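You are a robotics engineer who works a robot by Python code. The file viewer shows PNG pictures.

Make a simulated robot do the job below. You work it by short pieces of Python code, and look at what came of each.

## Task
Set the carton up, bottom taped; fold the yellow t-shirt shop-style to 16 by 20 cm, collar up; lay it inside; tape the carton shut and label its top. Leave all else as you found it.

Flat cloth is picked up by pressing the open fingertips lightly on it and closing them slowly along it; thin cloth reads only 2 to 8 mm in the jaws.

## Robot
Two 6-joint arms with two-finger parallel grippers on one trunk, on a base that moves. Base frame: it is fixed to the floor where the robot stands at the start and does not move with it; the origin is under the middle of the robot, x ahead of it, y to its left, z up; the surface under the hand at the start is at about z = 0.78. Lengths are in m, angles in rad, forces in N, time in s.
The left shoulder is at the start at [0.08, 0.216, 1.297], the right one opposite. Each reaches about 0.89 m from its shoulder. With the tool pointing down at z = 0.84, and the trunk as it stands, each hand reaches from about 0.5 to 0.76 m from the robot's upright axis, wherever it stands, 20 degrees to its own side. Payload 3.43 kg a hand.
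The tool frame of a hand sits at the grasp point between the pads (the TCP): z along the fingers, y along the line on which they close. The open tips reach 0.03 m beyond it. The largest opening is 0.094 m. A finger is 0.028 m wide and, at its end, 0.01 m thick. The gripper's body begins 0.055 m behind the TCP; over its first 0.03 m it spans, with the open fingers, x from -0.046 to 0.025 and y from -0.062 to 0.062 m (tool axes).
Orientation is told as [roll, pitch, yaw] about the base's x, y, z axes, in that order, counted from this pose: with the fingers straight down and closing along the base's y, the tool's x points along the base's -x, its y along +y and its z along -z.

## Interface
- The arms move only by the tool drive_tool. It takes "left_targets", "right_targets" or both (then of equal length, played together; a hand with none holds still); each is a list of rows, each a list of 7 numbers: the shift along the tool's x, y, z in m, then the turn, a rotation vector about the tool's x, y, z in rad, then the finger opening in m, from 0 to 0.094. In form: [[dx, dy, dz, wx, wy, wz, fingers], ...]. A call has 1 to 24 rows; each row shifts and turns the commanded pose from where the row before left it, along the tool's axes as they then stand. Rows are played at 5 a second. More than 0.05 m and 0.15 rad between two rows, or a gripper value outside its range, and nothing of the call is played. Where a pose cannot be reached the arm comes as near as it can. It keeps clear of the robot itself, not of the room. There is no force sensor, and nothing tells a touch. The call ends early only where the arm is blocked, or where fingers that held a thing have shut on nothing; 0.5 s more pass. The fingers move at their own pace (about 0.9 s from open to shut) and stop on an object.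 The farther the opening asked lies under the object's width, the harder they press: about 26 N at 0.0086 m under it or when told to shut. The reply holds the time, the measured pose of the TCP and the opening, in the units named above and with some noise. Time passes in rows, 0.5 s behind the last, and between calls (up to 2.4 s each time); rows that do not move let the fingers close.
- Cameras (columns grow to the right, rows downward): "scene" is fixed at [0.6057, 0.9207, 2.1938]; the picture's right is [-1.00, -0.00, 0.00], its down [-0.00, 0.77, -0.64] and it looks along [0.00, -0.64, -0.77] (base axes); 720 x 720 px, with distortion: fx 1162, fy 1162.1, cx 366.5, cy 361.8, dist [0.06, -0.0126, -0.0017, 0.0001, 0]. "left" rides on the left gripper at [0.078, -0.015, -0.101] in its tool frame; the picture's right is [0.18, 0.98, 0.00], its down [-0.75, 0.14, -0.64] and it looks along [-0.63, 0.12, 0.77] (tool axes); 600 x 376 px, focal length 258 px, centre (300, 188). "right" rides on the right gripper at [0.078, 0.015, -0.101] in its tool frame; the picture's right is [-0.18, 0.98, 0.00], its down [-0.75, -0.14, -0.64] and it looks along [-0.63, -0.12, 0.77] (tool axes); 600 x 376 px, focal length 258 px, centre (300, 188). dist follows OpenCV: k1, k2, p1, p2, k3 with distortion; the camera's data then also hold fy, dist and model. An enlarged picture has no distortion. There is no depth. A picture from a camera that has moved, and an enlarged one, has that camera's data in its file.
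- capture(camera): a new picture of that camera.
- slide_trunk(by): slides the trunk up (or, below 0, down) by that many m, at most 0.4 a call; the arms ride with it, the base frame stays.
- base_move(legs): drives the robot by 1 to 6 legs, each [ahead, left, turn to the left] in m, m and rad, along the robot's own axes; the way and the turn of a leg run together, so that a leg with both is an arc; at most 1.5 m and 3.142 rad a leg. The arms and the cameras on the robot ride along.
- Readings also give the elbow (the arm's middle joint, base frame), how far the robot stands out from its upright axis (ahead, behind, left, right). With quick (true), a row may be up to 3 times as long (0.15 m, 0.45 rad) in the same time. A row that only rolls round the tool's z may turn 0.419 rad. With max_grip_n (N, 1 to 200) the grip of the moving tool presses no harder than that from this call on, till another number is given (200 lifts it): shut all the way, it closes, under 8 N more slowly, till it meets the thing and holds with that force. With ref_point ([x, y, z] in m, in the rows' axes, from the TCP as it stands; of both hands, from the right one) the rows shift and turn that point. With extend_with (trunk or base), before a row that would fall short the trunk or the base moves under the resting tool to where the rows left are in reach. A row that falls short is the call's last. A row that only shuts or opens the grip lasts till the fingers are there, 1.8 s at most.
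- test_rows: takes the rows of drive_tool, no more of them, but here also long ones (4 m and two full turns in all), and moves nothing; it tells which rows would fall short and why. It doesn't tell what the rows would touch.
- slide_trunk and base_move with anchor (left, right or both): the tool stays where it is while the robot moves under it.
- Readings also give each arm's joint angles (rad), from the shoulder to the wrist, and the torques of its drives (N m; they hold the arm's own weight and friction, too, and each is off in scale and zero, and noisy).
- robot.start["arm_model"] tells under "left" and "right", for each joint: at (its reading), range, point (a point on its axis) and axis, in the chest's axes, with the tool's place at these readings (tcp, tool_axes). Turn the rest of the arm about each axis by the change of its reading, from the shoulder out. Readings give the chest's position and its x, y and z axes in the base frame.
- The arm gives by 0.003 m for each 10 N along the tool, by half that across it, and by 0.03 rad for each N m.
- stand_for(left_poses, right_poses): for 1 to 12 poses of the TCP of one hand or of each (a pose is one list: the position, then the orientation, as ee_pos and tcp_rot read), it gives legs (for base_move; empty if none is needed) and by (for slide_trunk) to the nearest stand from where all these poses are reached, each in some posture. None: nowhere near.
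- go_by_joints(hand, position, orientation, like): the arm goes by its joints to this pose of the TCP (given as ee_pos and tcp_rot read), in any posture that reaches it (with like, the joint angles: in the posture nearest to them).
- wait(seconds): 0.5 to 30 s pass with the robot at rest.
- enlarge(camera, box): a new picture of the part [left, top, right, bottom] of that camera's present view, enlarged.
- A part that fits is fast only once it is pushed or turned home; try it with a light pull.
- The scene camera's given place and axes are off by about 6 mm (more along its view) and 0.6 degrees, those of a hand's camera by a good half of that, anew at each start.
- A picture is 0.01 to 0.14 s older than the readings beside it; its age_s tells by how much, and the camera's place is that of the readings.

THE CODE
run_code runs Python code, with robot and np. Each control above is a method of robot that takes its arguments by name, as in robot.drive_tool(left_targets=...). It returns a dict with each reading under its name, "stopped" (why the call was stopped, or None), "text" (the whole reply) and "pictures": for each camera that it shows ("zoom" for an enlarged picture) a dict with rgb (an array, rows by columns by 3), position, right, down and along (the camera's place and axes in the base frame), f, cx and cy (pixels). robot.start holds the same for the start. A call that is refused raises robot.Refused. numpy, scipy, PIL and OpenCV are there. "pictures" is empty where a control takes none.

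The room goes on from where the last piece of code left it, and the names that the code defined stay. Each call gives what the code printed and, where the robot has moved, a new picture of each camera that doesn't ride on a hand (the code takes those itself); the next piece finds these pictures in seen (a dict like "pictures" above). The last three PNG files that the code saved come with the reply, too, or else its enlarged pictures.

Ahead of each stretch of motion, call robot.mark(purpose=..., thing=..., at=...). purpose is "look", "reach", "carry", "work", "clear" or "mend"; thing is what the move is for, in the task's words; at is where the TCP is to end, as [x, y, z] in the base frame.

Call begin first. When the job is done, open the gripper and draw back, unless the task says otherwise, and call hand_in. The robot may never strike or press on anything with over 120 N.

Request:
begin()

```text
The code runs in /workdir/runs/start0.
t: 0.0
left_ee_pos: [0.6099, 0.194, 0.8917]
left_tcp_rot: [0.0, 0.002, 0.0]
left_finger_gap: 0.094
left_joint angles: [-0.042, 0.557, 0.0, 1.41, 0.0, -1.969, 0.04]
left_joint torques: [-0.35, 23.3, -1.58, 7.15, 0.0, 0.03, 0.06]
left_elbow: [0.303, 0.206, 1.009]
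right_ee_pos: [0.5877, -0.2542, 0.8915]
right_tcp_rot: [0.0, 0.0, 0.0]
right_finger_gap: 0.094
right_joint angles: [0.075, 0.497, 0.0, 1.511, 0.0, -2.007, -0.075]
right_joint torques: [-0.73, 16.62, -2.01, 4.35, -0.27, -0.23, -0.12]
right_elbow: [0.285, -0.231, 0.996]
trunk travel left (down, up): [-0.628, 0.212]
robot x, y, heading: [-0.0009, 0.0017, 0.002]
stands out: [0.66, 0.33, 0.3, 0.32]
chest position: [0.0004, -0.0, 1.2965]
chest axes: [[1.0, 0.0, -0.0003], [0.0, 1.0, 0.0], [0.0003, 0.0, 1.0]]
at 0 s; pictures: scene
```

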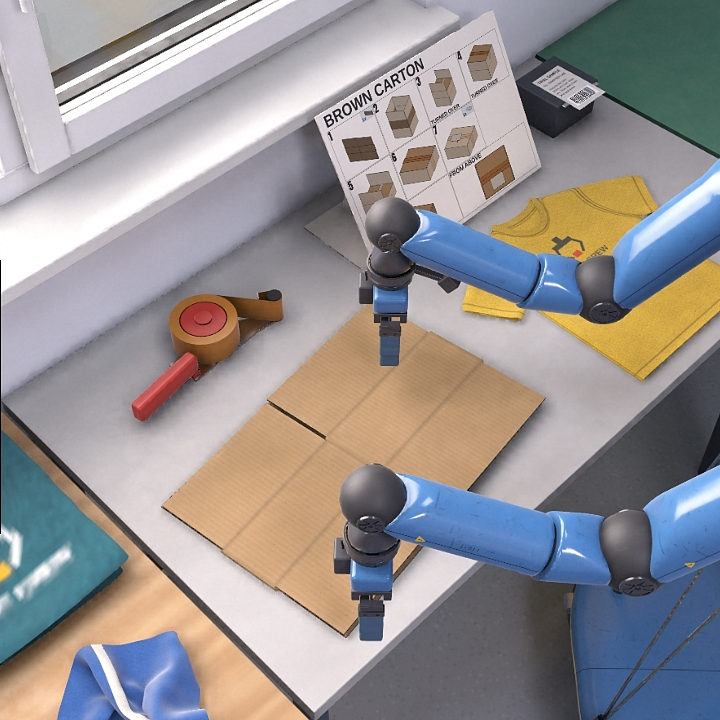

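```python
import json
def show(d,depth=0):
    for k,v in d.items():
        if isinstance(v,dict):
            print(' '*depth+k+':'); show(v,depth+2)
        elif isinstance(v,np.ndarray) and v.size>20: print(' '*depth+k,v.shape)
        else: print(' '*depth+k,v)
show(robot.start)
from PIL import Image
r=robot.enlarge(camera='scene',box=[300,0,560,260]); Image.fromarray(r['pictures']['zoom']['rgb']).save('card.png')
for c in ['left','right']:
    r=robot.capture(camera=c); Image.fromarray(r['pictures'][c]['rgb']).save(c+'.png')
show(r)
```

```text
stopped None
text t: 0.0
left_ee_pos: [0.6099, 0.194, 0.8917]
left_tcp_rot: [0.0, 0.002, 0.0]
left_finger_gap: 0.094
left_joint angles: [-0.042, 0.557, 0.0, 1.41, 0.0, -1.969, 0.04]
left_joint torques: [-0.35, 23.3, -1.58, 7.15, 0.0, 0.03, 0.06]
left_elbow: [0.303, 0.206, 1.009]
right_ee_pos: [0.5877, -0.2542, 0.8915]
right_tcp_rot: [0.0, 0.0, 0.0]
right_finger_gap: 0.094
right_joint angles: [0.075, 0.497, 0.0, 1.511, 0.0, -2.007, -0.075]
right_joint torques: [-0.73, 16.62, -2.01, 4.35, -0.27, -0.23, -0.12]
right_elbow: [0.285, -0.231, 0.996]
trunk travel left (down, up): [-0.628, 0.212]
robot x, y, heading: [-0.0009, 0.0017, 0.002]
stands out: [0.66, 0.33, 0.3, 0.32]
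chest position: [0.0004, -0.0, 1.2965]
chest axes: [[1.0, 0.0, -0.0003], [0.0, 1.0, 0.0], [0.0003, 0.0, 1.0]]
t 0.0
left_ee_pos [0.6099, 0.194, 0.8917]
left_tcp_rot [0.0, 0.002, 0.0]
left_finger_gap 0.094
left_joint angles [-0.042, 0.557, 0.0, 1.41, 0.0, -1.969, 0.04]
left_joint torques [-0.35, 23.3, -1.58, 7.15, 0.0, 0.03, 0.06]
left_elbow [0.303, 0.206, 1.009]
right_ee_pos [0.5877, -0.2542, 0.8915]
right_tcp_rot [0.0, 0.0, 0.0]
right_finger_gap 0.094
right_joint angles [0.075, 0.497, 0.0, 1.511, 0.0, -2.007, -0.075]
right_joint torques [-0.73, 16.62, -2.01, 4.35, -0.27, -0.23, -0.12]
right_elbow [0.285, -0.231, 0.996]
trunk travel left (down, up) [-0.628, 0.212]
robot x, y, heading [-0.0009, 0.0017, 0.002]
stands out [0.66, 0.33, 0.3, 0.32]
chest position [0.0004, -0.0, 1.2965]
chest axes [[1.0, 0.0, -0.0003], [0.0, 1.0, 0.0], [0.0003, 0.0, 1.0]]
pictures:
  scene:
    position [0.6057 0.9207 2.1938]
    right [-1.     -0.0048  0.    ]
    down [-0.0037  0.7651 -0.644 ]
    along [ 0.0031 -0.6439 -0.7651]
    f 1162.0
    cx 366.5
    cy 361.8
    fy 1162.1
    dist [ 0.06   -0.0126 -0.0017  0.0001  0.    ]
    model radial
    age_s 0.038
    rgb (720, 720, 3)
  right:
    position [ 0.5099 -0.2395  0.9929]
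    right [ 1.843e-01  9.829e-01 -3.000e-04]
    down [ 0.7533 -0.1411  0.6423]
    along [ 0.6312 -0.1186 -0.7664]
    f 258.0
    cx 300.0
    cy 188.0
    age_s 0.042
    rgb (376, 600, 3)
  left:
    position [0.5324 0.1795 0.9927]
    right [-1.839e-01  9.829e-01  7.000e-04]
    down [0.7542 0.1407 0.6414]
    along [ 0.6303  0.1185 -0.7672]
    f 258.0
    cx 300.0
    cy 188.0
    age_s 0.037
    rgb (376, 600, 3)
arm_model:
  left:
    at [-0.04102, 0.55711, 0.0, 1.41023, -0.0007, -1.96821, 0.04084]
    range [[-1.8675, 1.8675], [-1.15192, 2.16421], [0.0, 0.0], [0.03491, 2.56563], [-2.86234, 2.86234], [-2.00713, 2.00713], [-3.00197, 3.00197]]
    point [[0.0796, 0.2156, 0.1021], [0.0796, 0.2156, 0.0002], [0.1371, 0.2133, -0.092], [0.3025, 0.2065, -0.2878], [0.4105, 0.2021, -0.2826], [0.6095, 0.1939, -0.1992], [0.6094, 0.1939, -0.2692]]
    axis [[-0.0003, 0.0, 1.0], [-0.0411, -0.9992, 0.0], [0.0, 0.0, 0.0], [-0.0411, -0.9992, 0.0], [-0.9215, 0.0379, -0.3865], [-0.0408, -0.9992, -0.0007], [0.0005, -0.0007, 1.0]]
    slides [False, False, False, False, False, False, False]
    tcp [0.6094, 0.194, -0.4042]
    tool_axes [[-1.0, 0.0, 0.0005], [0.0, 1.0, 0.0007], [-0.0005, 0.0007, -1.0]]
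  right:
    at [0.07575, 0.49742, 0.0, 1.51111, 0.0, -2.00783, -0.07592]
    range [[-1.8675, 1.8675], [-1.15192, 2.16421], [0.0, 0.0], [0.03491, 2.56563], [-2.86234, 2.86234], [-2.00713, 2.00713], [-3.00197, 3.00197]]
    point [[0.0796, -0.2156, 0.1021], [0.0796, -0.2156, 0.0002], [0.1314, -0.2195, -0.0953], [0.2846, -0.2312, -0.3006], [0.392, -0.2393, -0.291], [0.587, -0.2541, -0.1994], [0.587, -0.2541, -0.2694]]
    axis [[0.0003, 0.0, -1.0], [-0.0757, -0.9971, 0.0], [0.0, 0.0, 0.0], [-0.0757, -0.9971, 0.0], [0.903, -0.0686, 0.4241], [-0.0757, -0.9971, 0.0], [0.0008, -0.0001, -1.0]]
    slides [False, False, False, False, False, False, False]
    tcp [0.5872, -0.2541, -0.4044]
    tool_axes [[-1.0, -0.0001, -0.0008], [-0.0001, 1.0, -0.0001], [0.0008, -0.0001, -1.0]]
stopped None
text taken
taken 
pictures:
  right:
    position [ 0.5099 -0.2395  0.9929]
    right [ 1.843e-01  9.829e-01 -3.000e-04]
    down [ 0.7533 -0.1411  0.6423]
    along [ 0.6312 -0.1186 -0.7664]
    f 258.0
    cx 300.0
    cy 188.0
    age_s 0.042
    rgb (376, 600, 3)
at 0 s; pictures: card.png, left.png, right.png
```

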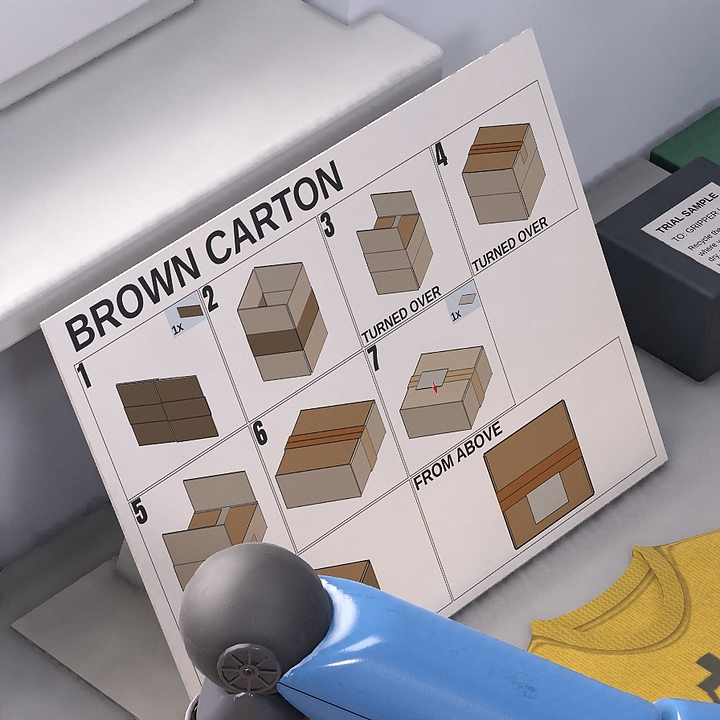

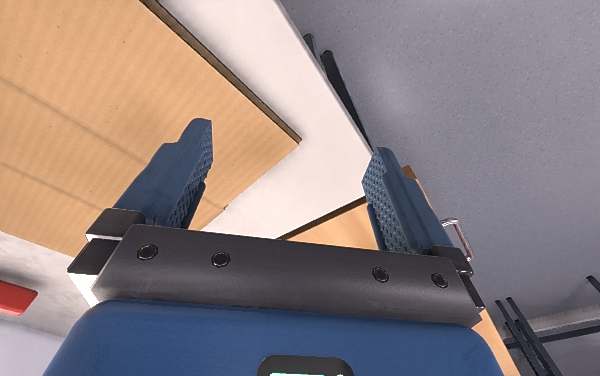

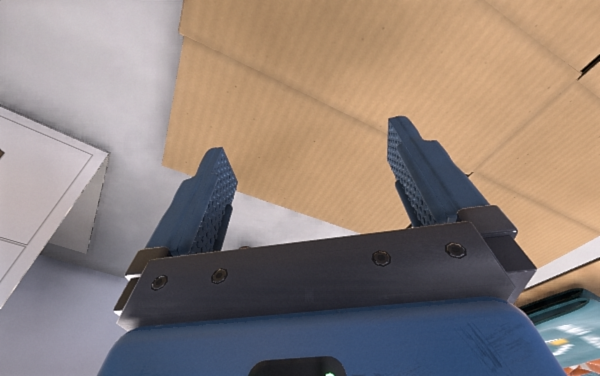

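```python
def zoom(box,name,cam='scene'):
    r=robot.enlarge(camera=cam,box=box); p=r['pictures']['zoom']; Image.fromarray(p['rgb']).save(name+'.png'); return p
zg=zoom([120,270,300,450],'gun')
zl=zoom([500,30,620,150],'lab')
zc=zoom([400,90,540,230],'card2')
show(zg)
```

```text
position [0.6057 0.9207 2.1938]
right [-1.     -0.0048  0.    ]
down [-0.0037  0.7651 -0.644 ]
along [ 0.0031 -0.6439 -0.7651]
f 4651.0
cx 984.9
cy 366.9
age_s 0.038
rgb (720, 720, 3)
at 0 s; pictures: gun.png, lab.png, card2.png
```

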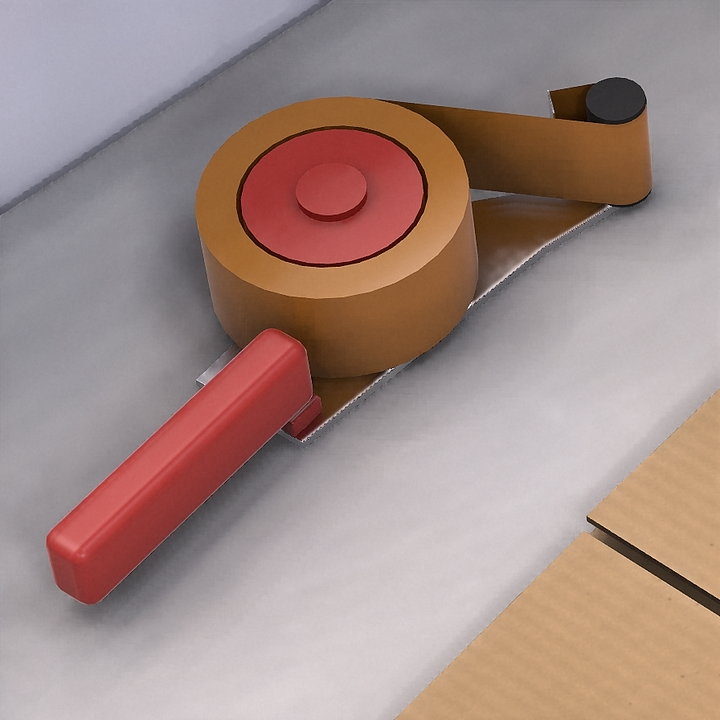

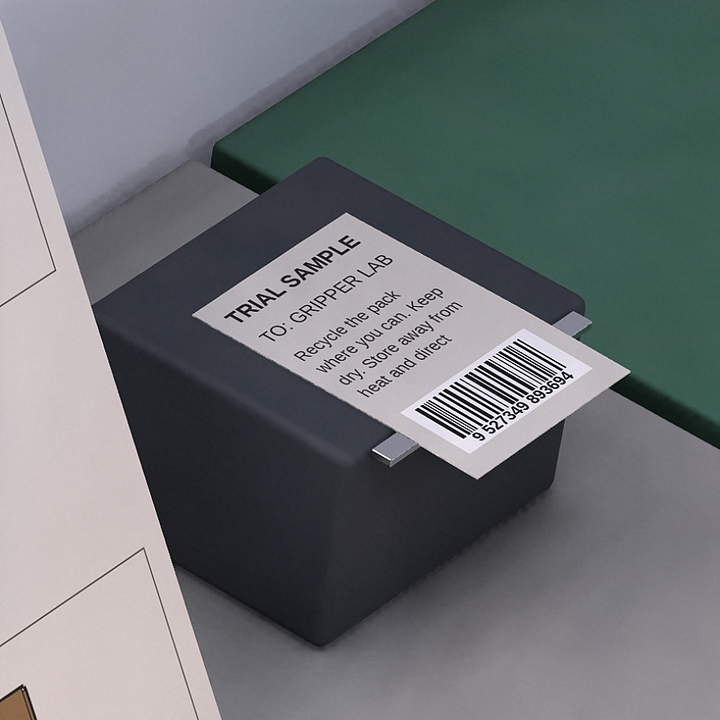

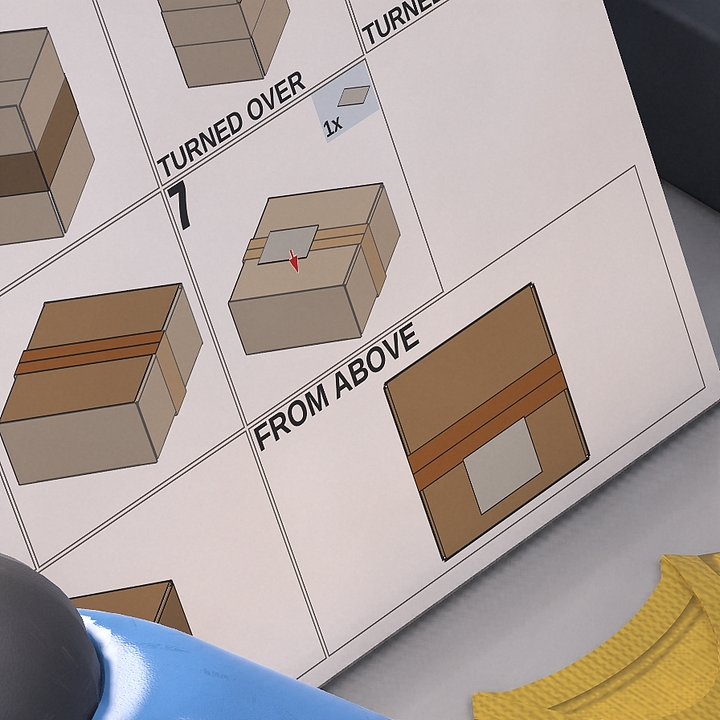

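```python
zk=zoom([150,280,560,690],'cart')
zs=zoom([450,140,720,410],'shirt')
zc2=zoom([320,90,450,220],'card3')
```

```text
at 0 s; pictures: cart.png, shirt.png, card3.png
```

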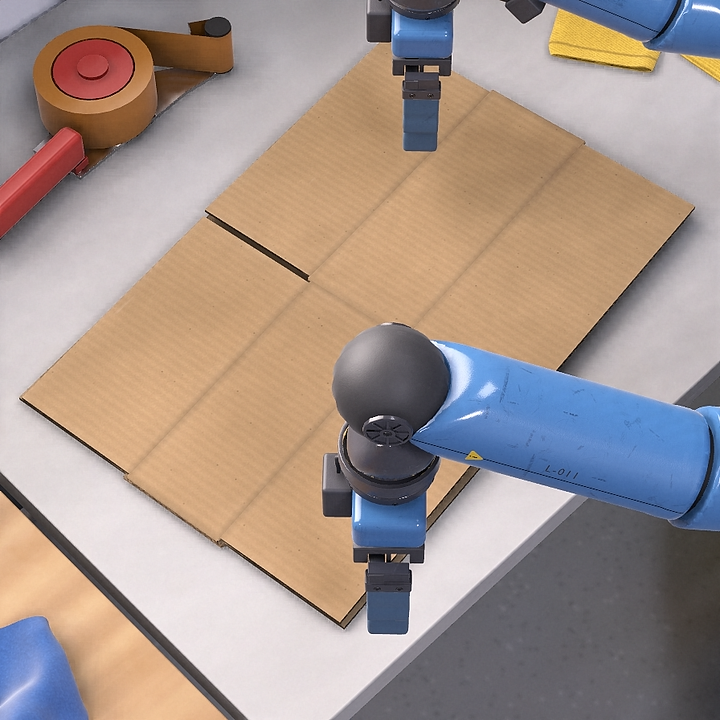

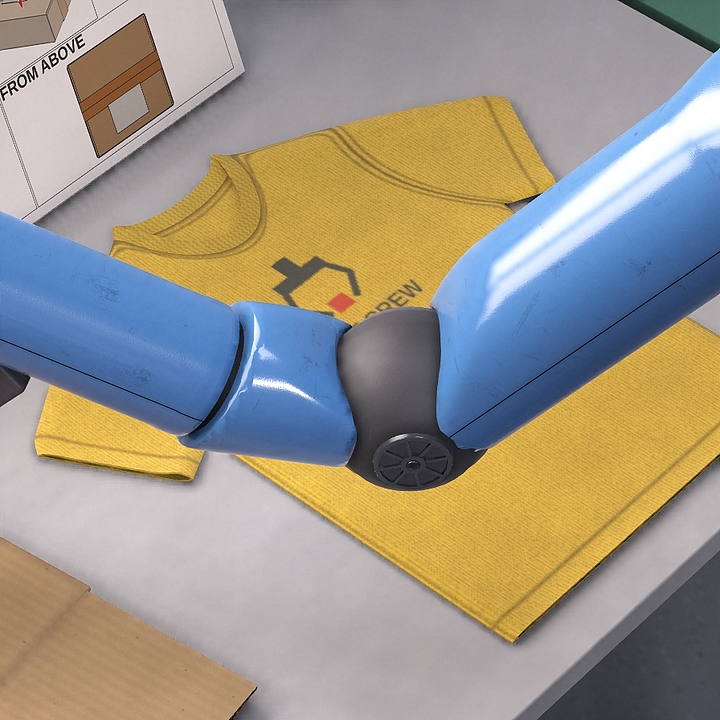

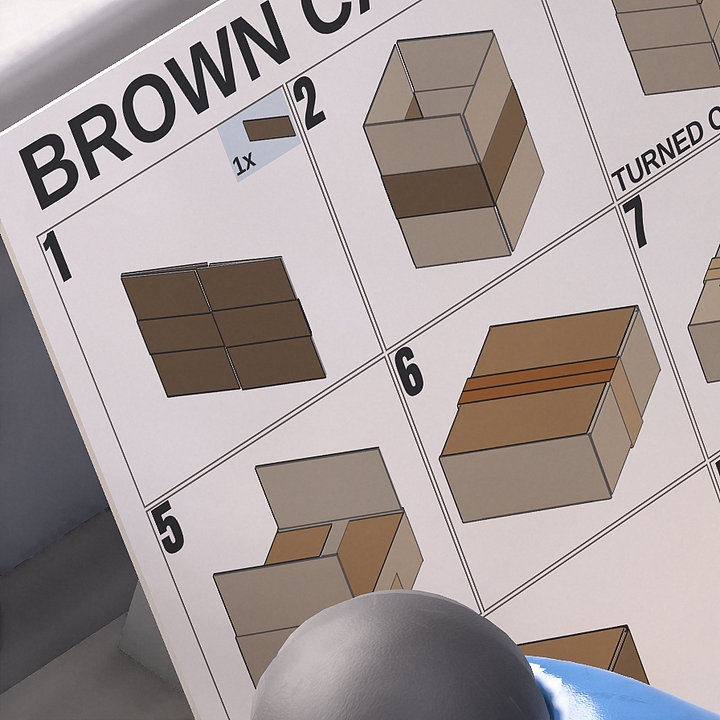

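```python
import cv2
from scipy.spatial.transform import Rotation as Rot
np.set_printoptions(precision=4,suppress=True,linewidth=160)
def camR(p): return np.array([p['right'],p['down'],p['along']],float)
def proj(p,X):
    X=np.atleast_2d(np.array(X,float)); c=(X-np.array(p['position']))@camR(p).T
    x=c[:,0]/c[:,2]; y=c[:,1]/c[:,2]
    if 'dist' in p and p['dist'] is not None:
        k1,k2,p1,p2,k3=p['dist']; r2=x*x+y*y; d=1+k1*r2+k2*r2*r2+k3*r2**3
        x,y=x*d+2*p1*x*y+p2*(r2+2*x*x), y*d+p1*(r2+2*y*y)+2*p2*x*y
    return np.stack([p['f']*x+p['cx'],p.get('fy',p['f'])*y+p['cy']],1)
def ray(p,uv):
    uv=np.atleast_2d(np.array(uv,float))
    if 'dist' in p and p['dist'] is not None:
        K=np.array([[p['f'],0,p['cx']],[0,p.get('fy',p['f']),p['cy']],[0,0,1]])
        n=cv2.undistortPoints(uv.reshape(-1,1,2),K,np.array(p['dist'],float)).reshape(-1,2)
    else: n=(uv-[p['cx'],p['cy']])/p['f']
    d=np.c_[n,np.ones(len(n))]@camR(p); return d/np.linalg.norm(d,axis=1,keepdims=True)
def unp(p,uv,z):
    d=ray(p,uv); o=np.array(p['position']); t=(z-o[2])/d[:,2]; return o+d*t[:,None]
def tri(obs):
    A=np.zeros((3,3)); b=np.zeros(3)
    for p,uv in obs:
        d=ray(p,uv)[0]; M=np.eye(3)-np.outer(d,d); A+=M; b+=M@np.array(p['position'])
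    X=np.linalg.solve(A,b); return X,[np.linalg.norm(np.cross(X-np.array(p['position']),ray(p,uv)[0])) for p,uv in obs]
S0=robot.start['pictures']['scene']
L0=robot.start['pictures']['left']; R0=robot.start['pictures']['right']
# table edges
print('front edge',unp(S0,[[313,712],[570,485],[719,352]],0.78))
print('left edge',unp(S0,[[313,712],[3,402]],0.78))
print('back edge',unp(S0,[[3,402],[300,208]],0.78))
print('carton',unp(zk,[[20,399],[345,624],[694,208],[491,91],[585,143],[206,211],[309,277],[124,476],[221,541]],0.788))
print('tips',proj(S0,[[0.6099,0.194+0.052,0.8617],[0.6099,0.194-0.052,0.8617],[0.5877,-0.2542+0.052,0.8615]]))
```

```text
front edge [[ 0.6763  0.31    0.78  ]
 [ 0.3138 -0.0358  0.78  ]
 [ 0.0501 -0.2919  0.78  ]]
left edge [[ 0.6763  0.31    0.78  ]
 [ 1.1696 -0.1853  0.78  ]]
back edge [[ 1.1696 -0.1853  0.78  ]
 [ 0.7319 -0.6275  0.78  ]]
carton [[ 0.9028  0.0099  0.788 ]
 [ 0.6354  0.2084  0.788 ]
 [ 0.3361 -0.1906  0.788 ]
 [ 0.5097 -0.3266  0.788 ]
 [ 0.4271 -0.2646  0.788 ]
 [ 0.7632 -0.1852  0.788 ]
 [ 0.6712 -0.1141  0.788 ]
 [ 0.8121  0.0815  0.788 ]
 [ 0.7323  0.1388  0.788 ]]
tips [[365.736  635.4912]
 [366.1498 562.2641]
 [382.0996 361.0906]]
at 0 s; pictures: none, as the robot has not moved
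```

```python
TH=np.radians(-46.1)
Fv=np.array([np.cos(TH),np.sin(TH),0]); Lv=np.array([-np.sin(TH),np.cos(TH),0]); Zv=np.array([0,0,1.])
RT=np.array([Fv,Lv,Zv]).T   # table->base
def T2B(p): return np.array(p,float)@RT.T
def B2T(p): return np.array(p,float)@RT
def ortho(p,a0,a1,b0,b1,z,res=0.001,name=None,grid=0.05):
    # rows: a from a1 (top) to a0; columns: b from b1 (left) to b0
    A=np.arange(a1,a0,-res); B=np.arange(b1,b0,-res)
    aa,bb=np.meshgrid(A,B,indexing='ij')
    X=T2B(np.stack([aa.ravel(),bb.ravel(),np.full(aa.size,z)],1))
    uv=proj(p,X).reshape(len(A),len(B),2).astype(np.float32)
    beh=((X-np.array(p['position']))@np.array(p['along'])).reshape(len(A),len(B))<=0.01
    uv[beh]=-10
    im=cv2.remap(p['rgb'],uv[...,0],uv[...,1],cv2.INTER_CUBIC)
    im=np.ascontiguousarray(im)
    if grid:
        ov=im.copy()
        for a in np.arange(np.ceil(a0/grid)*grid,a1,grid):
            r=int(round((a1-a)/res)); cv2.line(ov,(0,r),(im.shape[1],r),(0,0,255),1); cv2.putText(im,'%.2f'%a,(0,r-2),0,0.4,(255,0,0),1);cv2.putText(ov,'%.2f'%a,(0,r-2),0,0.4,(255,0,0),1)
        for b in np.arange(np.ceil(b0/grid)*grid,b1,grid):
            c=int(round((b1-b)/res)); cv2.line(ov,(c,0),(c,im.shape[0]),(0,0,255),1); cv2.putText(im,'%.2f'%b,(c+1,12),0,0.4,(255,0,0),1); cv2.putText(ov,'%.2f'%b,(c+1,12),0,0.4,(255,0,0),1)
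        im=cv2.addWeighted(im,0.75,ov,0.25,0)
    if name: Image.fromarray(im).save(name+'.png')
    return im
_=ortho(S0,0.1,1.1,-0.75,0.85,0.78,0.00125,'top',0.1)
print(B2T(unp(zk,[[20,399],[345,624],[694,208],[491,91],[585,143],[206,211],[309,277],[124,476],[221,541]],0.788)))
```

```text
[[0.6189 0.6574 0.788 ]
 [0.2904 0.6023 0.788 ]
 [0.3704 0.11   0.788 ]
 [0.5888 0.1408 0.788 ]
 [0.4868 0.1243 0.788 ]
 [0.6626 0.4215 0.788 ]
 [0.5476 0.4045 0.788 ]
 [0.5044 0.6417 0.788 ]
 [0.4077 0.6239 0.788 ]]
at 0 s; pictures: top.png
```

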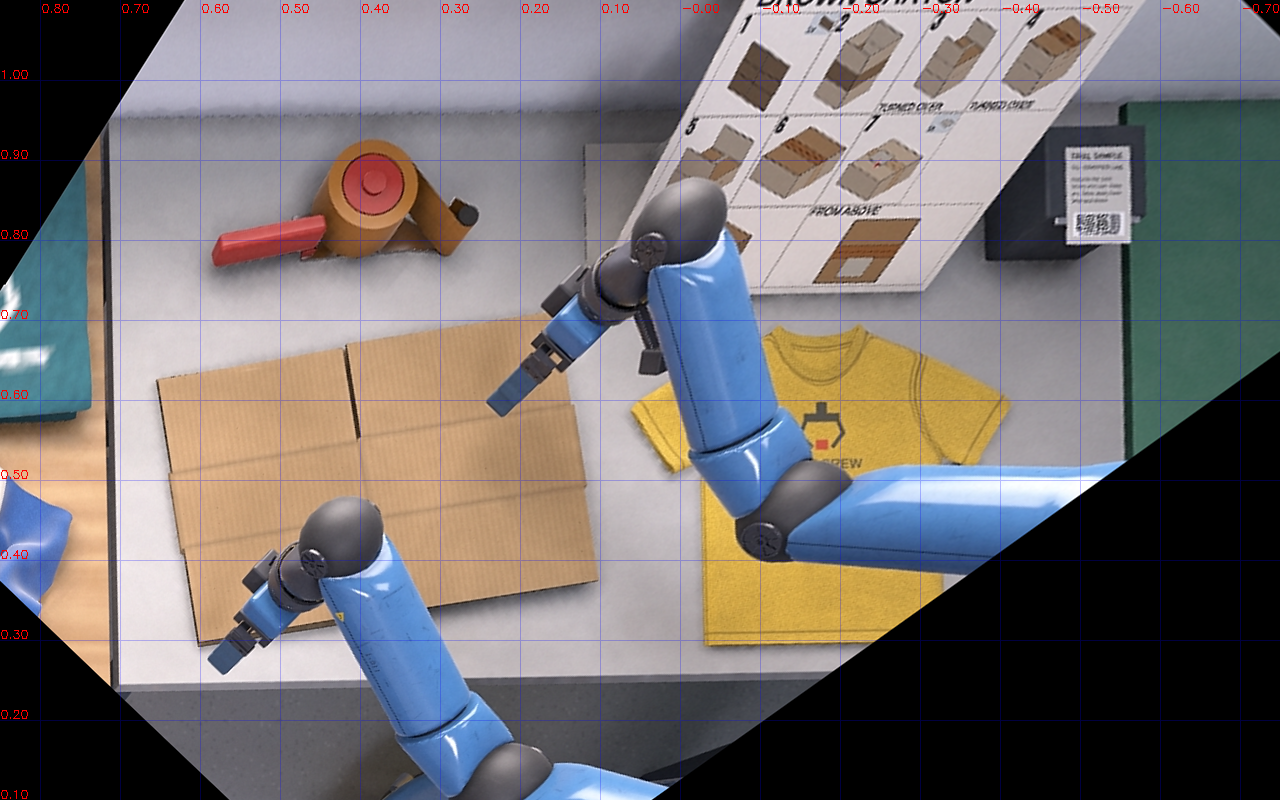

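```python
z1=zoom([155,490,275,610],'e1')
z2=zoom([270,540,390,660],'e2')
z3=zoom([440,360,560,480],'e3')
```

```text
at 0 s; pictures: e1.png, e2.png, e3.png
```

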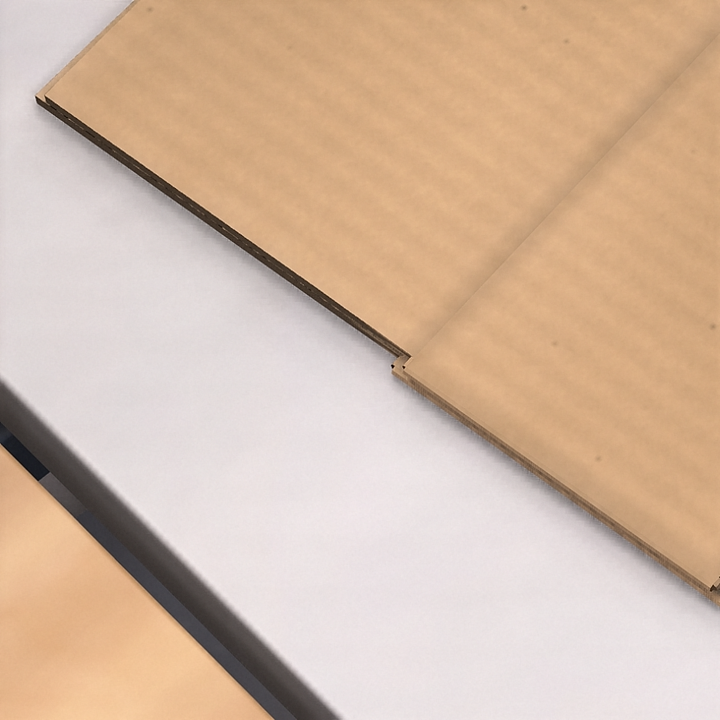

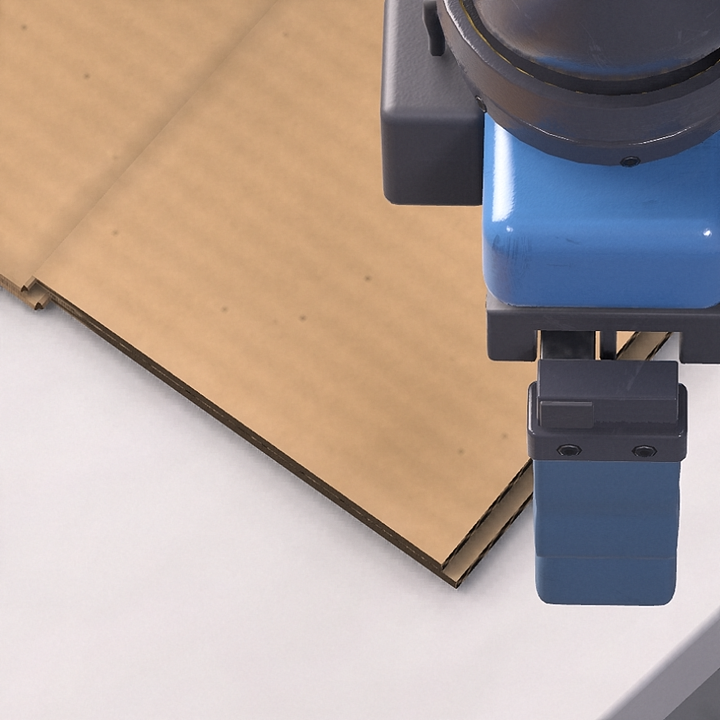

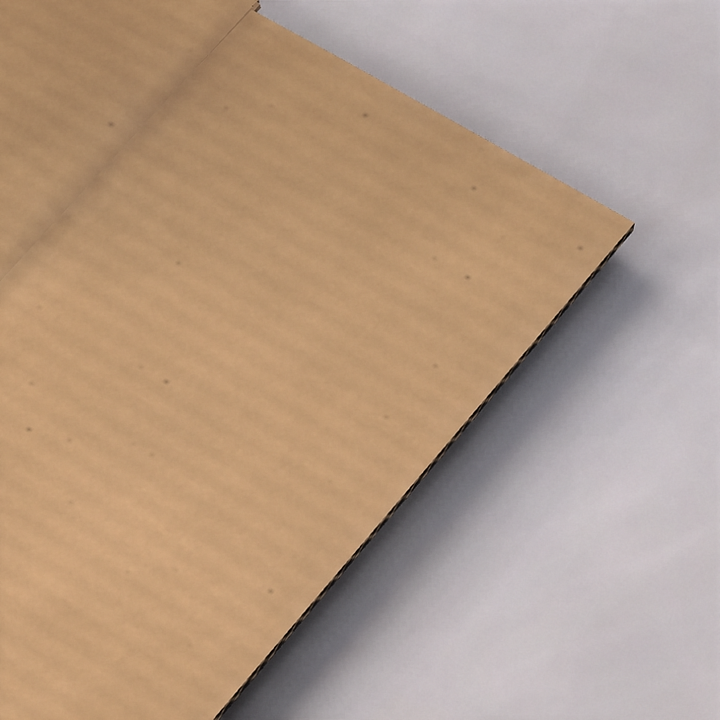

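```python
z4=zoom([130,0,330,200],'e4','left')
z5=zoom([440,20,600,200],'e5','right')
z6=zoom([200,265,300,365],'e6')
```

```text
at 0 s; pictures: e4.png, e5.png, e6.png
```

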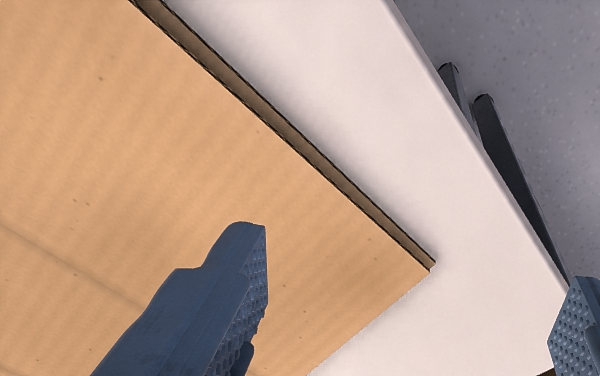

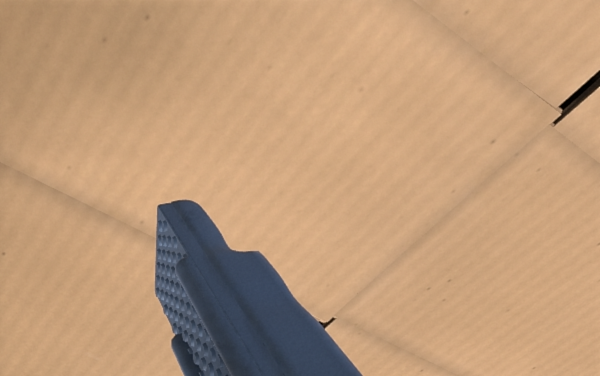

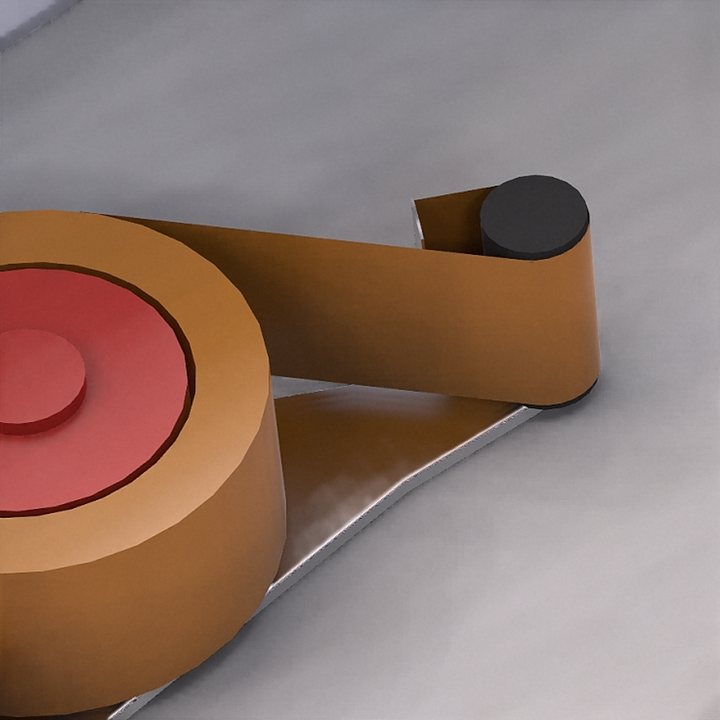

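```python
tl=np.array([0.6099,0.194,0.8917])
print(proj(z2,[tl+[0.014,0.057,-0.03],tl+[-0.014,0.057,-0.03],tl+[0.014,0.047,-0.03]]))
z7=zoom([350,270,450,370],'e7')
tr=np.array([0.5877,-0.2542,0.8915])
print(proj(z7,[tr+[0.014,0.057,-0.03],tr+[-0.014,0.057,-0.03],tr+[0.014,0.047,-0.03]]))
# near-left corner of lower layer and upper layer
print('lower corner',tri([(z2,[457,583]),(z4,[435,262])]))
print('upper corner',tri([(z2,[443,566]),(z4,[430,271])]))
z8=zoom([255,380,345,470],'e8')
z9=zoom([140,0,200,60],'e9','right')
```

```text
[[506.706  594.1822]
 [641.416  594.7801]
 [507.2545 550.1919]]
[[163.8647 673.5427]
 [298.5972 674.0419]
 [163.9285 636.8172]]
lower corner (array([0.6402, 0.2059, 0.7862]), [np.float64(0.005975369011617534), np.float64(0.005975369011617563)])
upper corner (array([0.6431, 0.2041, 0.7906]), [np.float64(0.005874216655768523), np.float64(0.005874216655768265)])
at 0 s; pictures: e7.png, e8.png, e9.png
```

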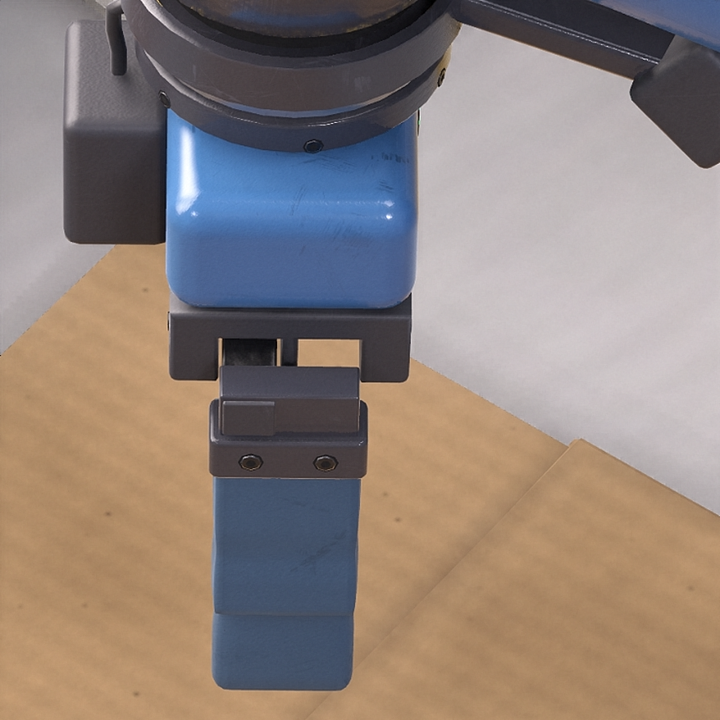

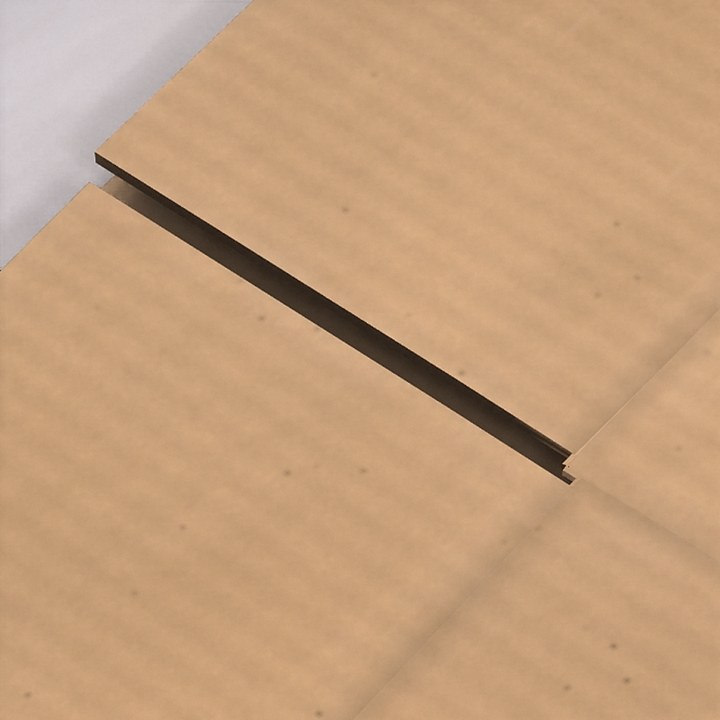

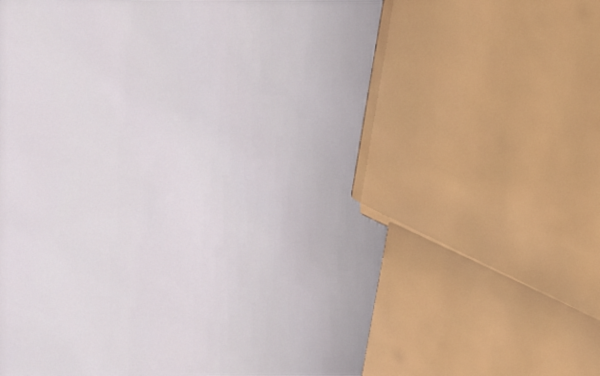

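```python
from scipy.optimize import least_squares
CAL=[]  # (picture, uv, X)
CAL+= [(z2,[537,603],tl+[0.014,0.057,-0.03]),(z2,[675,603],tl+[-0.014,0.057,-0.03]),(z7,[213,689],tr+[0.014,0.057,-0.03]),(z7,[352,689],tr+[-0.014,0.057,-0.03])]
SC=np.zeros(6)
def fixp(p,c=None):
    c=SC if c is None else c
    q=dict(p); R=Rot.from_rotvec(c[3:]).as_matrix()
    q['position']=np.array(p['position'])+c[:3]
    for k in ['right','down','along']: q[k]=R@np.array(p[k])
    return q
def calib():
    global SC
    def res(c):
        r=[]
        for p,uv,X in CAL:
            q=fixp(p,c); d=ray(q,uv)[0]; r+=list(np.cross(X-q['position'],d)/0.001)
        return np.r_[r,c[:3]/0.005,c[3:]/0.007]
    s=least_squares(res,SC); SC=s.x; print(SC,np.round(s.fun[:-6],1))
calib()
print('lower corner',tri([(fixp(z2),[457,583]),(z4,[435,262])]))
print('upper corner',tri([(fixp(z2),[443,566]),(z4,[430,271])]))
print('far slot end',tri([(fixp(z8),[572,480]),(z5,[334,320])]))
print('right end',tri([(fixp(z7),[580,438]),(z9,[354,196])]))
z10=zoom([140,120,220,200],'e10','right')
z11=zoom([330,400,430,500],'e11')
z12=zoom([380,490,470,580],'e12')
```

```text
[ 0.0003  0.0016  0.001  -0.002  -0.0008  0.0082] [-0.  -0.5  0.2 -0.4  0.2 -0.1  0.3 -0.2  0.2  0.   0.5 -0.4]
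lower corner (array([0.6452, 0.2044, 0.7825]), [np.float64(0.002672358633152972), np.float64(0.00267235863315288)])
upper corner (array([0.6482, 0.2025, 0.7868]), [np.float64(0.0026221406755695216), np.float64(0.0026221406755692536)])
far slot end (array([ 0.6811, -0.1061,  0.7976]), [np.float64(0.00147996314991163), np.float64(0.0014799631499114296)])
right end (array([ 0.5223, -0.3197,  0.8042]), [np.float64(0.001870026350845684), np.float64(0.0018700263508457144)])
at 0 s; pictures: e10.png, e11.png, e12.png
```

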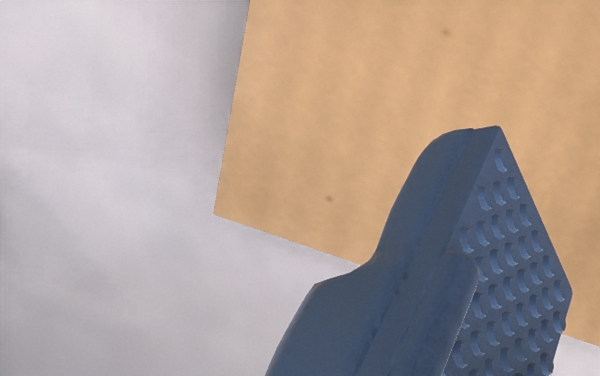

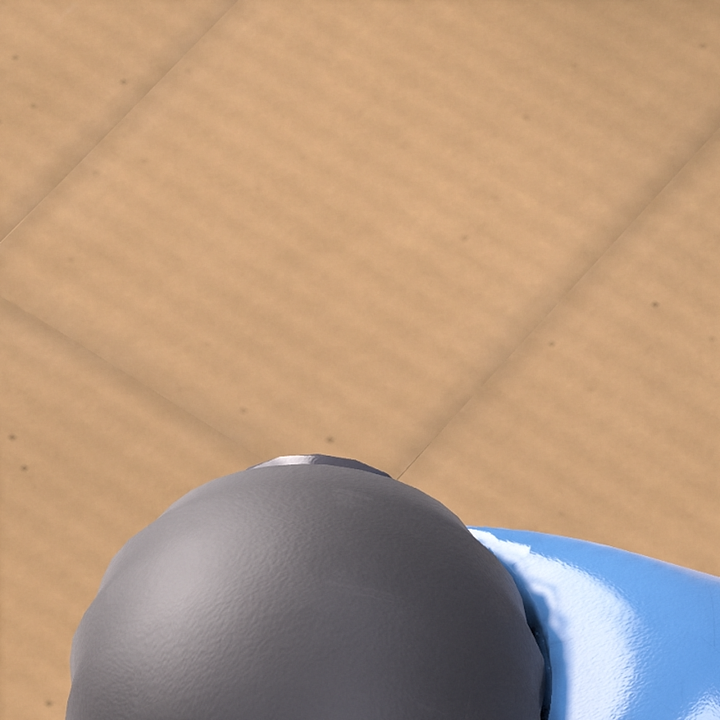

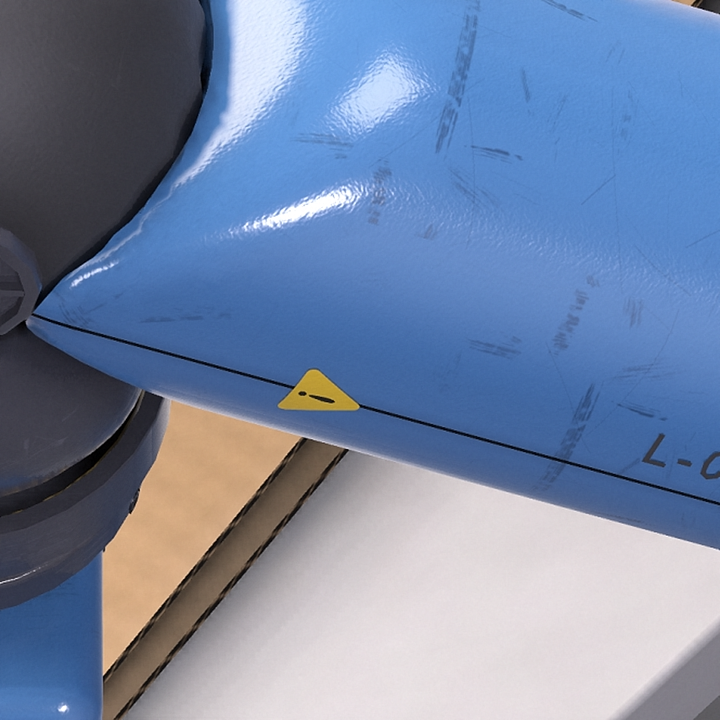

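```python
g=fixp(zg); g6=fixp(z6)
# heights from vertical edges
def height(p,uvb,uvt,zb):
    B=unp(p,[uvb],zb)[0]; d=ray(p,[uvt])[0]; o=p['position']
    t=((B[:2]-o[:2])@d[:2])/(d[:2]@d[:2]); return (o+t*d)[2]
print('roller top',height(g6,[546,407],[535,259],0.783))
print('roll top',height(g,[350,376],[335,295],0.784))
zt=0.836
print('roller c',B2T(unp(g6,[[535,217],[481,217],[589,217]],zt)))
print('blade',B2T(unp(g6,[[413,199],[497,186]],zt-0.002)))
print('roll c',B2T(unp(g,[[333,196],[196,196],[471,196]],zt-0.002)))
print('tape leaves roll',B2T(unp(g,[[385,100]],zt-0.002)))
print('handle end top/bottom',height(g,[92,604],[80,560],0.795))
for z in [0.82,0.825,0.83]:
    print(z,B2T(unp(g,[[47,535],[80,560],[270,327],[305,349]],z)))
_=ortho(fixp(S0),0.68,0.98,0.18,0.66,0.835,0.0005,'guntop',0.02)
_=ortho(fixp(S0),0.2,0.75,0.0,0.75,0.79,0.0008,'ctop',0.05)
z13=zoom([125,345,215,435],'e13')
```

```text
roller top 0.8320399583399734
roll top 0.8330344330500357
roller c [[0.7976 0.3037 0.836 ]
 [0.8059 0.3125 0.836 ]
 [0.7894 0.2949 0.836 ]]
blade [[0.8221 0.3189 0.834 ]
 [0.8123 0.3026 0.834 ]]
roll c [[0.8362 0.4178 0.834 ]
 [0.8733 0.4573 0.834 ]
 [0.7989 0.378  0.834 ]]
tape leaves roll [[0.8632 0.3703 0.834 ]]
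handle end top/bottom 0.822270842242764
0.82 [[0.7847 0.5957 0.82  ]
 [0.7665 0.5937 0.82  ]
 [0.8095 0.4716 0.82  ]
 [0.7912 0.4686 0.82  ]]
0.825 [[0.7809 0.5974 0.825 ]
 [0.7628 0.5955 0.825 ]
 [0.8057 0.4738 0.825 ]
 [0.7875 0.4708 0.825 ]]
0.83 [[0.7772 0.5992 0.83  ]
 [0.7592 0.5972 0.83  ]
 [0.8018 0.476  0.83  ]
 [0.7837 0.473  0.83  ]]
at 0 s; pictures: guntop.png, ctop.png, e13.png
```

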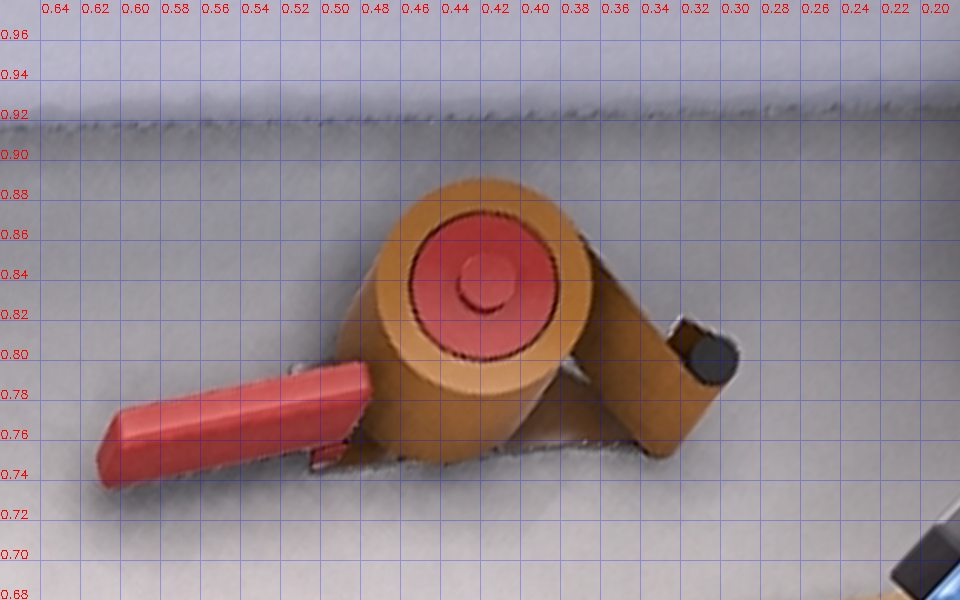

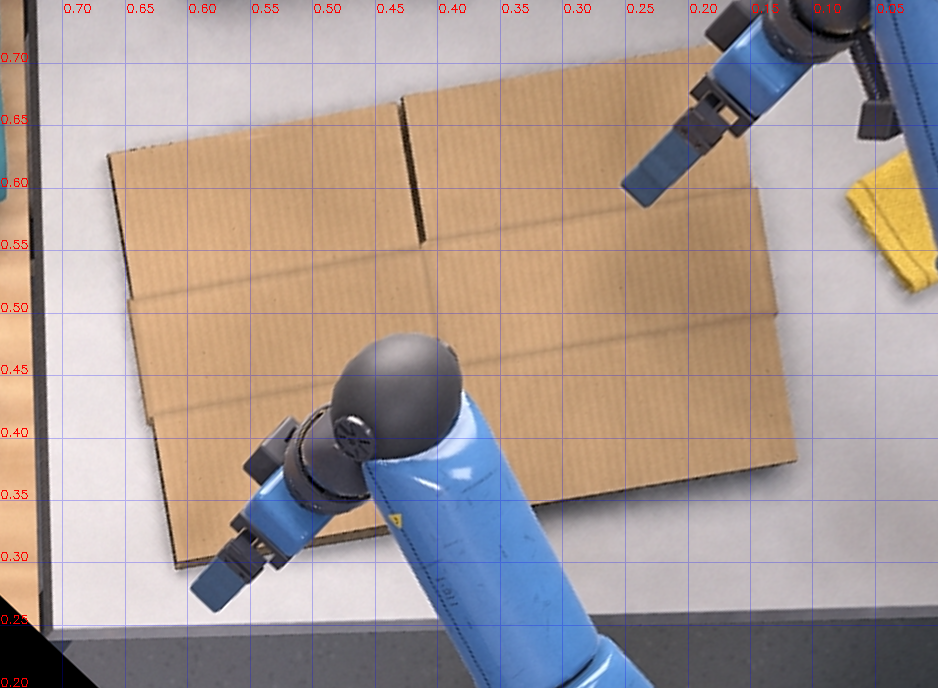

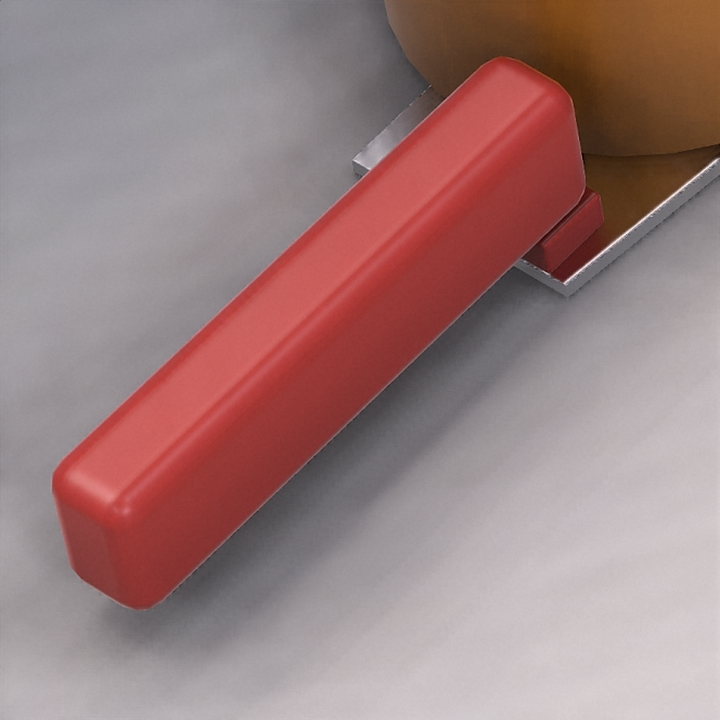

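```python
q2=fixp(z2); q12=fixp(z12); q3=fixp(z3); q1=fixp(z1); q8=fixp(z8)
ZT=0.78
lo=B2T(np.vstack([unp(q2,[[458,582],[530,498],[668,335]],0.783),unp(q12,[[125,708],[345,450]],0.783)]))
print('lower edge',lo)
d=lo[-1]-lo[0]; d/=np.linalg.norm(d); print(d,np.degrees(np.arctan2(d[0],-d[1])))
def onplane(p,uv,P0,n):
    dd=ray(p,uv); o=np.array(p['position']); t=((P0-o)@n)/(dd@n); return o+dd*t[:,None]
e1=T2B(d); e2=np.cross(Zv,e1); P0=T2B(lo[0])
for p,uv in [(q2,[[443,565],[530,461],[632,333]]),(q12,[[104,678],[300,440]]),(q3,[[216,716],[633,224]])]:
    X=onplane(p,uv,P0,e2); print(np.c_[(X-P0)@e1,X[:,2]])
# left cam
lo2=unp(z4,[[434,261],[160,0]],0.783); print('left cam lower',B2T(lo2))
e1l=lo2[1]-lo2[0]; e1l/=np.linalg.norm(e1l); e2l=np.cross(Zv,e1l)
X=onplane(z4,[[429,271],[128,0]],lo2[0],e2l); print(np.c_[(X-lo2[0])@e1l,X[:,2]])
print('far-left corner',B2T(unp(q1,[[36,96]],0.783)), 'creases',B2T(unp(q1,[[392,366]],0.783)),B2T(unp(q2,[[36,304]],0.783)))

AM=robot.start['arm_model']
R0m=np.diag([-1.,1,-1])
def rpy2R(r): return Rot.from_euler('xyz',r).as_matrix()@R0m
def R2rpy(R): return Rot.from_matrix(R@R0m).as_euler('xyz')
def rv(v): return Rot.from_rotvec(v).as_matrix()
_AM={}
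for h in AM:
    ax=np.array(AM[h]['axis'],float); n=np.linalg.norm(ax,axis=1); n[2]=1
    Rt=np.array(AM[h]['tool_axes'],float).T; U,_,V=np.linalg.svd(Rt)
    _AM[h]=dict(at=np.array(AM[h]['at']),pt=np.array(AM[h]['point']),ax=ax/n[:,None],tcp=np.array(AM[h]['tcp']),R=U@V,rng=np.array(AM[h]['range']))
def rod(a,t):
    K=np.array([[0,-a[2],a[1]],[a[2],0,-a[0]],[-a[1],a[0],0]]); return np.eye(3)+np.sin(t)*K+(1-np.cos(t))*K@K
JI=[0,1,3,4,5,6]
def fk(h,q):
    m=_AM[h]; R=np.eye(3); t=np.zeros(3); P=[];A=[]
    for i in JI:
        p=R@m['pt'][i]+t; a=R@m['ax'][i]; P.append(p);A.append(a)
        Ri=rod(a,q[i]-m['at'][i]); R=Ri@R; t=Ri@(t-p)+p
    return R@m['tcp']+t,R@m['R'],np.array(P),np.array(A)
def ik(h,p,R,q0,it=60):
    m=_AM[h]; q=np.array(q0,float)
    for k in range(it):
        pp,RR,P,A=fk(h,q); e=np.r_[p-pp,0.3*Rot.from_matrix(R@RR.T).as_rotvec()]
        if np.linalg.norm(e)<1e-4: break
        J=np.vstack([np.cross(A,pp-P).T,0.3*A.T]); dq=J.T@np.linalg.solve(J@J.T+1e-4*np.eye(6),e)
        dq*=min(1,0.3/np.abs(dq).max()); q[JI]+=dq; q=np.clip(q,m['rng'][:,0],m['rng'][:,1])
    return q,np.linalg.norm(e),P
print(fk('left',robot.start['left_joint angles'])[:3])
```

```text
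lower edge [[0.2971 0.6065 0.783 ]
 [0.3012 0.581  0.783 ]
 [0.3095 0.5306 0.783 ]
 [0.3151 0.4982 0.783 ]
 [0.3255 0.4345 0.783 ]]
[ 0.163  -0.9866  0.    ] 9.380465181696566
[[-0.005   0.7988]
 [ 0.0261  0.7996]
 [ 0.0634  0.8034]]
[[0.103  0.8028]
 [0.1596 0.8056]]
[[0.3046 0.7968]
 [0.4948 0.7978]]
left cam lower [[0.3028 0.6064 0.783 ]
 [0.3269 0.4676 0.783 ]]
[[0.0035 0.7969]
 [0.1426 0.8027]]
far-left corner [[0.6307 0.6619 0.783 ]] creases [[0.514  0.6462 0.783 ]] [[0.4135 0.6299 0.783 ]]
(array([ 0.6091,  0.1934, -0.4043]), array([[-1.    ,  0.0021, -0.0017],
       [ 0.0021,  1.    ,  0.0001],
       [ 0.0017,  0.0001, -1.    ]]), array([[ 0.0796,  0.2156,  0.1021],
       [ 0.0796,  0.2156,  0.0002],
       [ 0.3025,  0.2063, -0.2878],
       [ 0.4105,  0.2018, -0.2827],
       [ 0.6095,  0.1934, -0.1993],
       [ 0.6093,  0.1933, -0.2693]]))
at 0 s; pictures: none, as the robot has not moved
```

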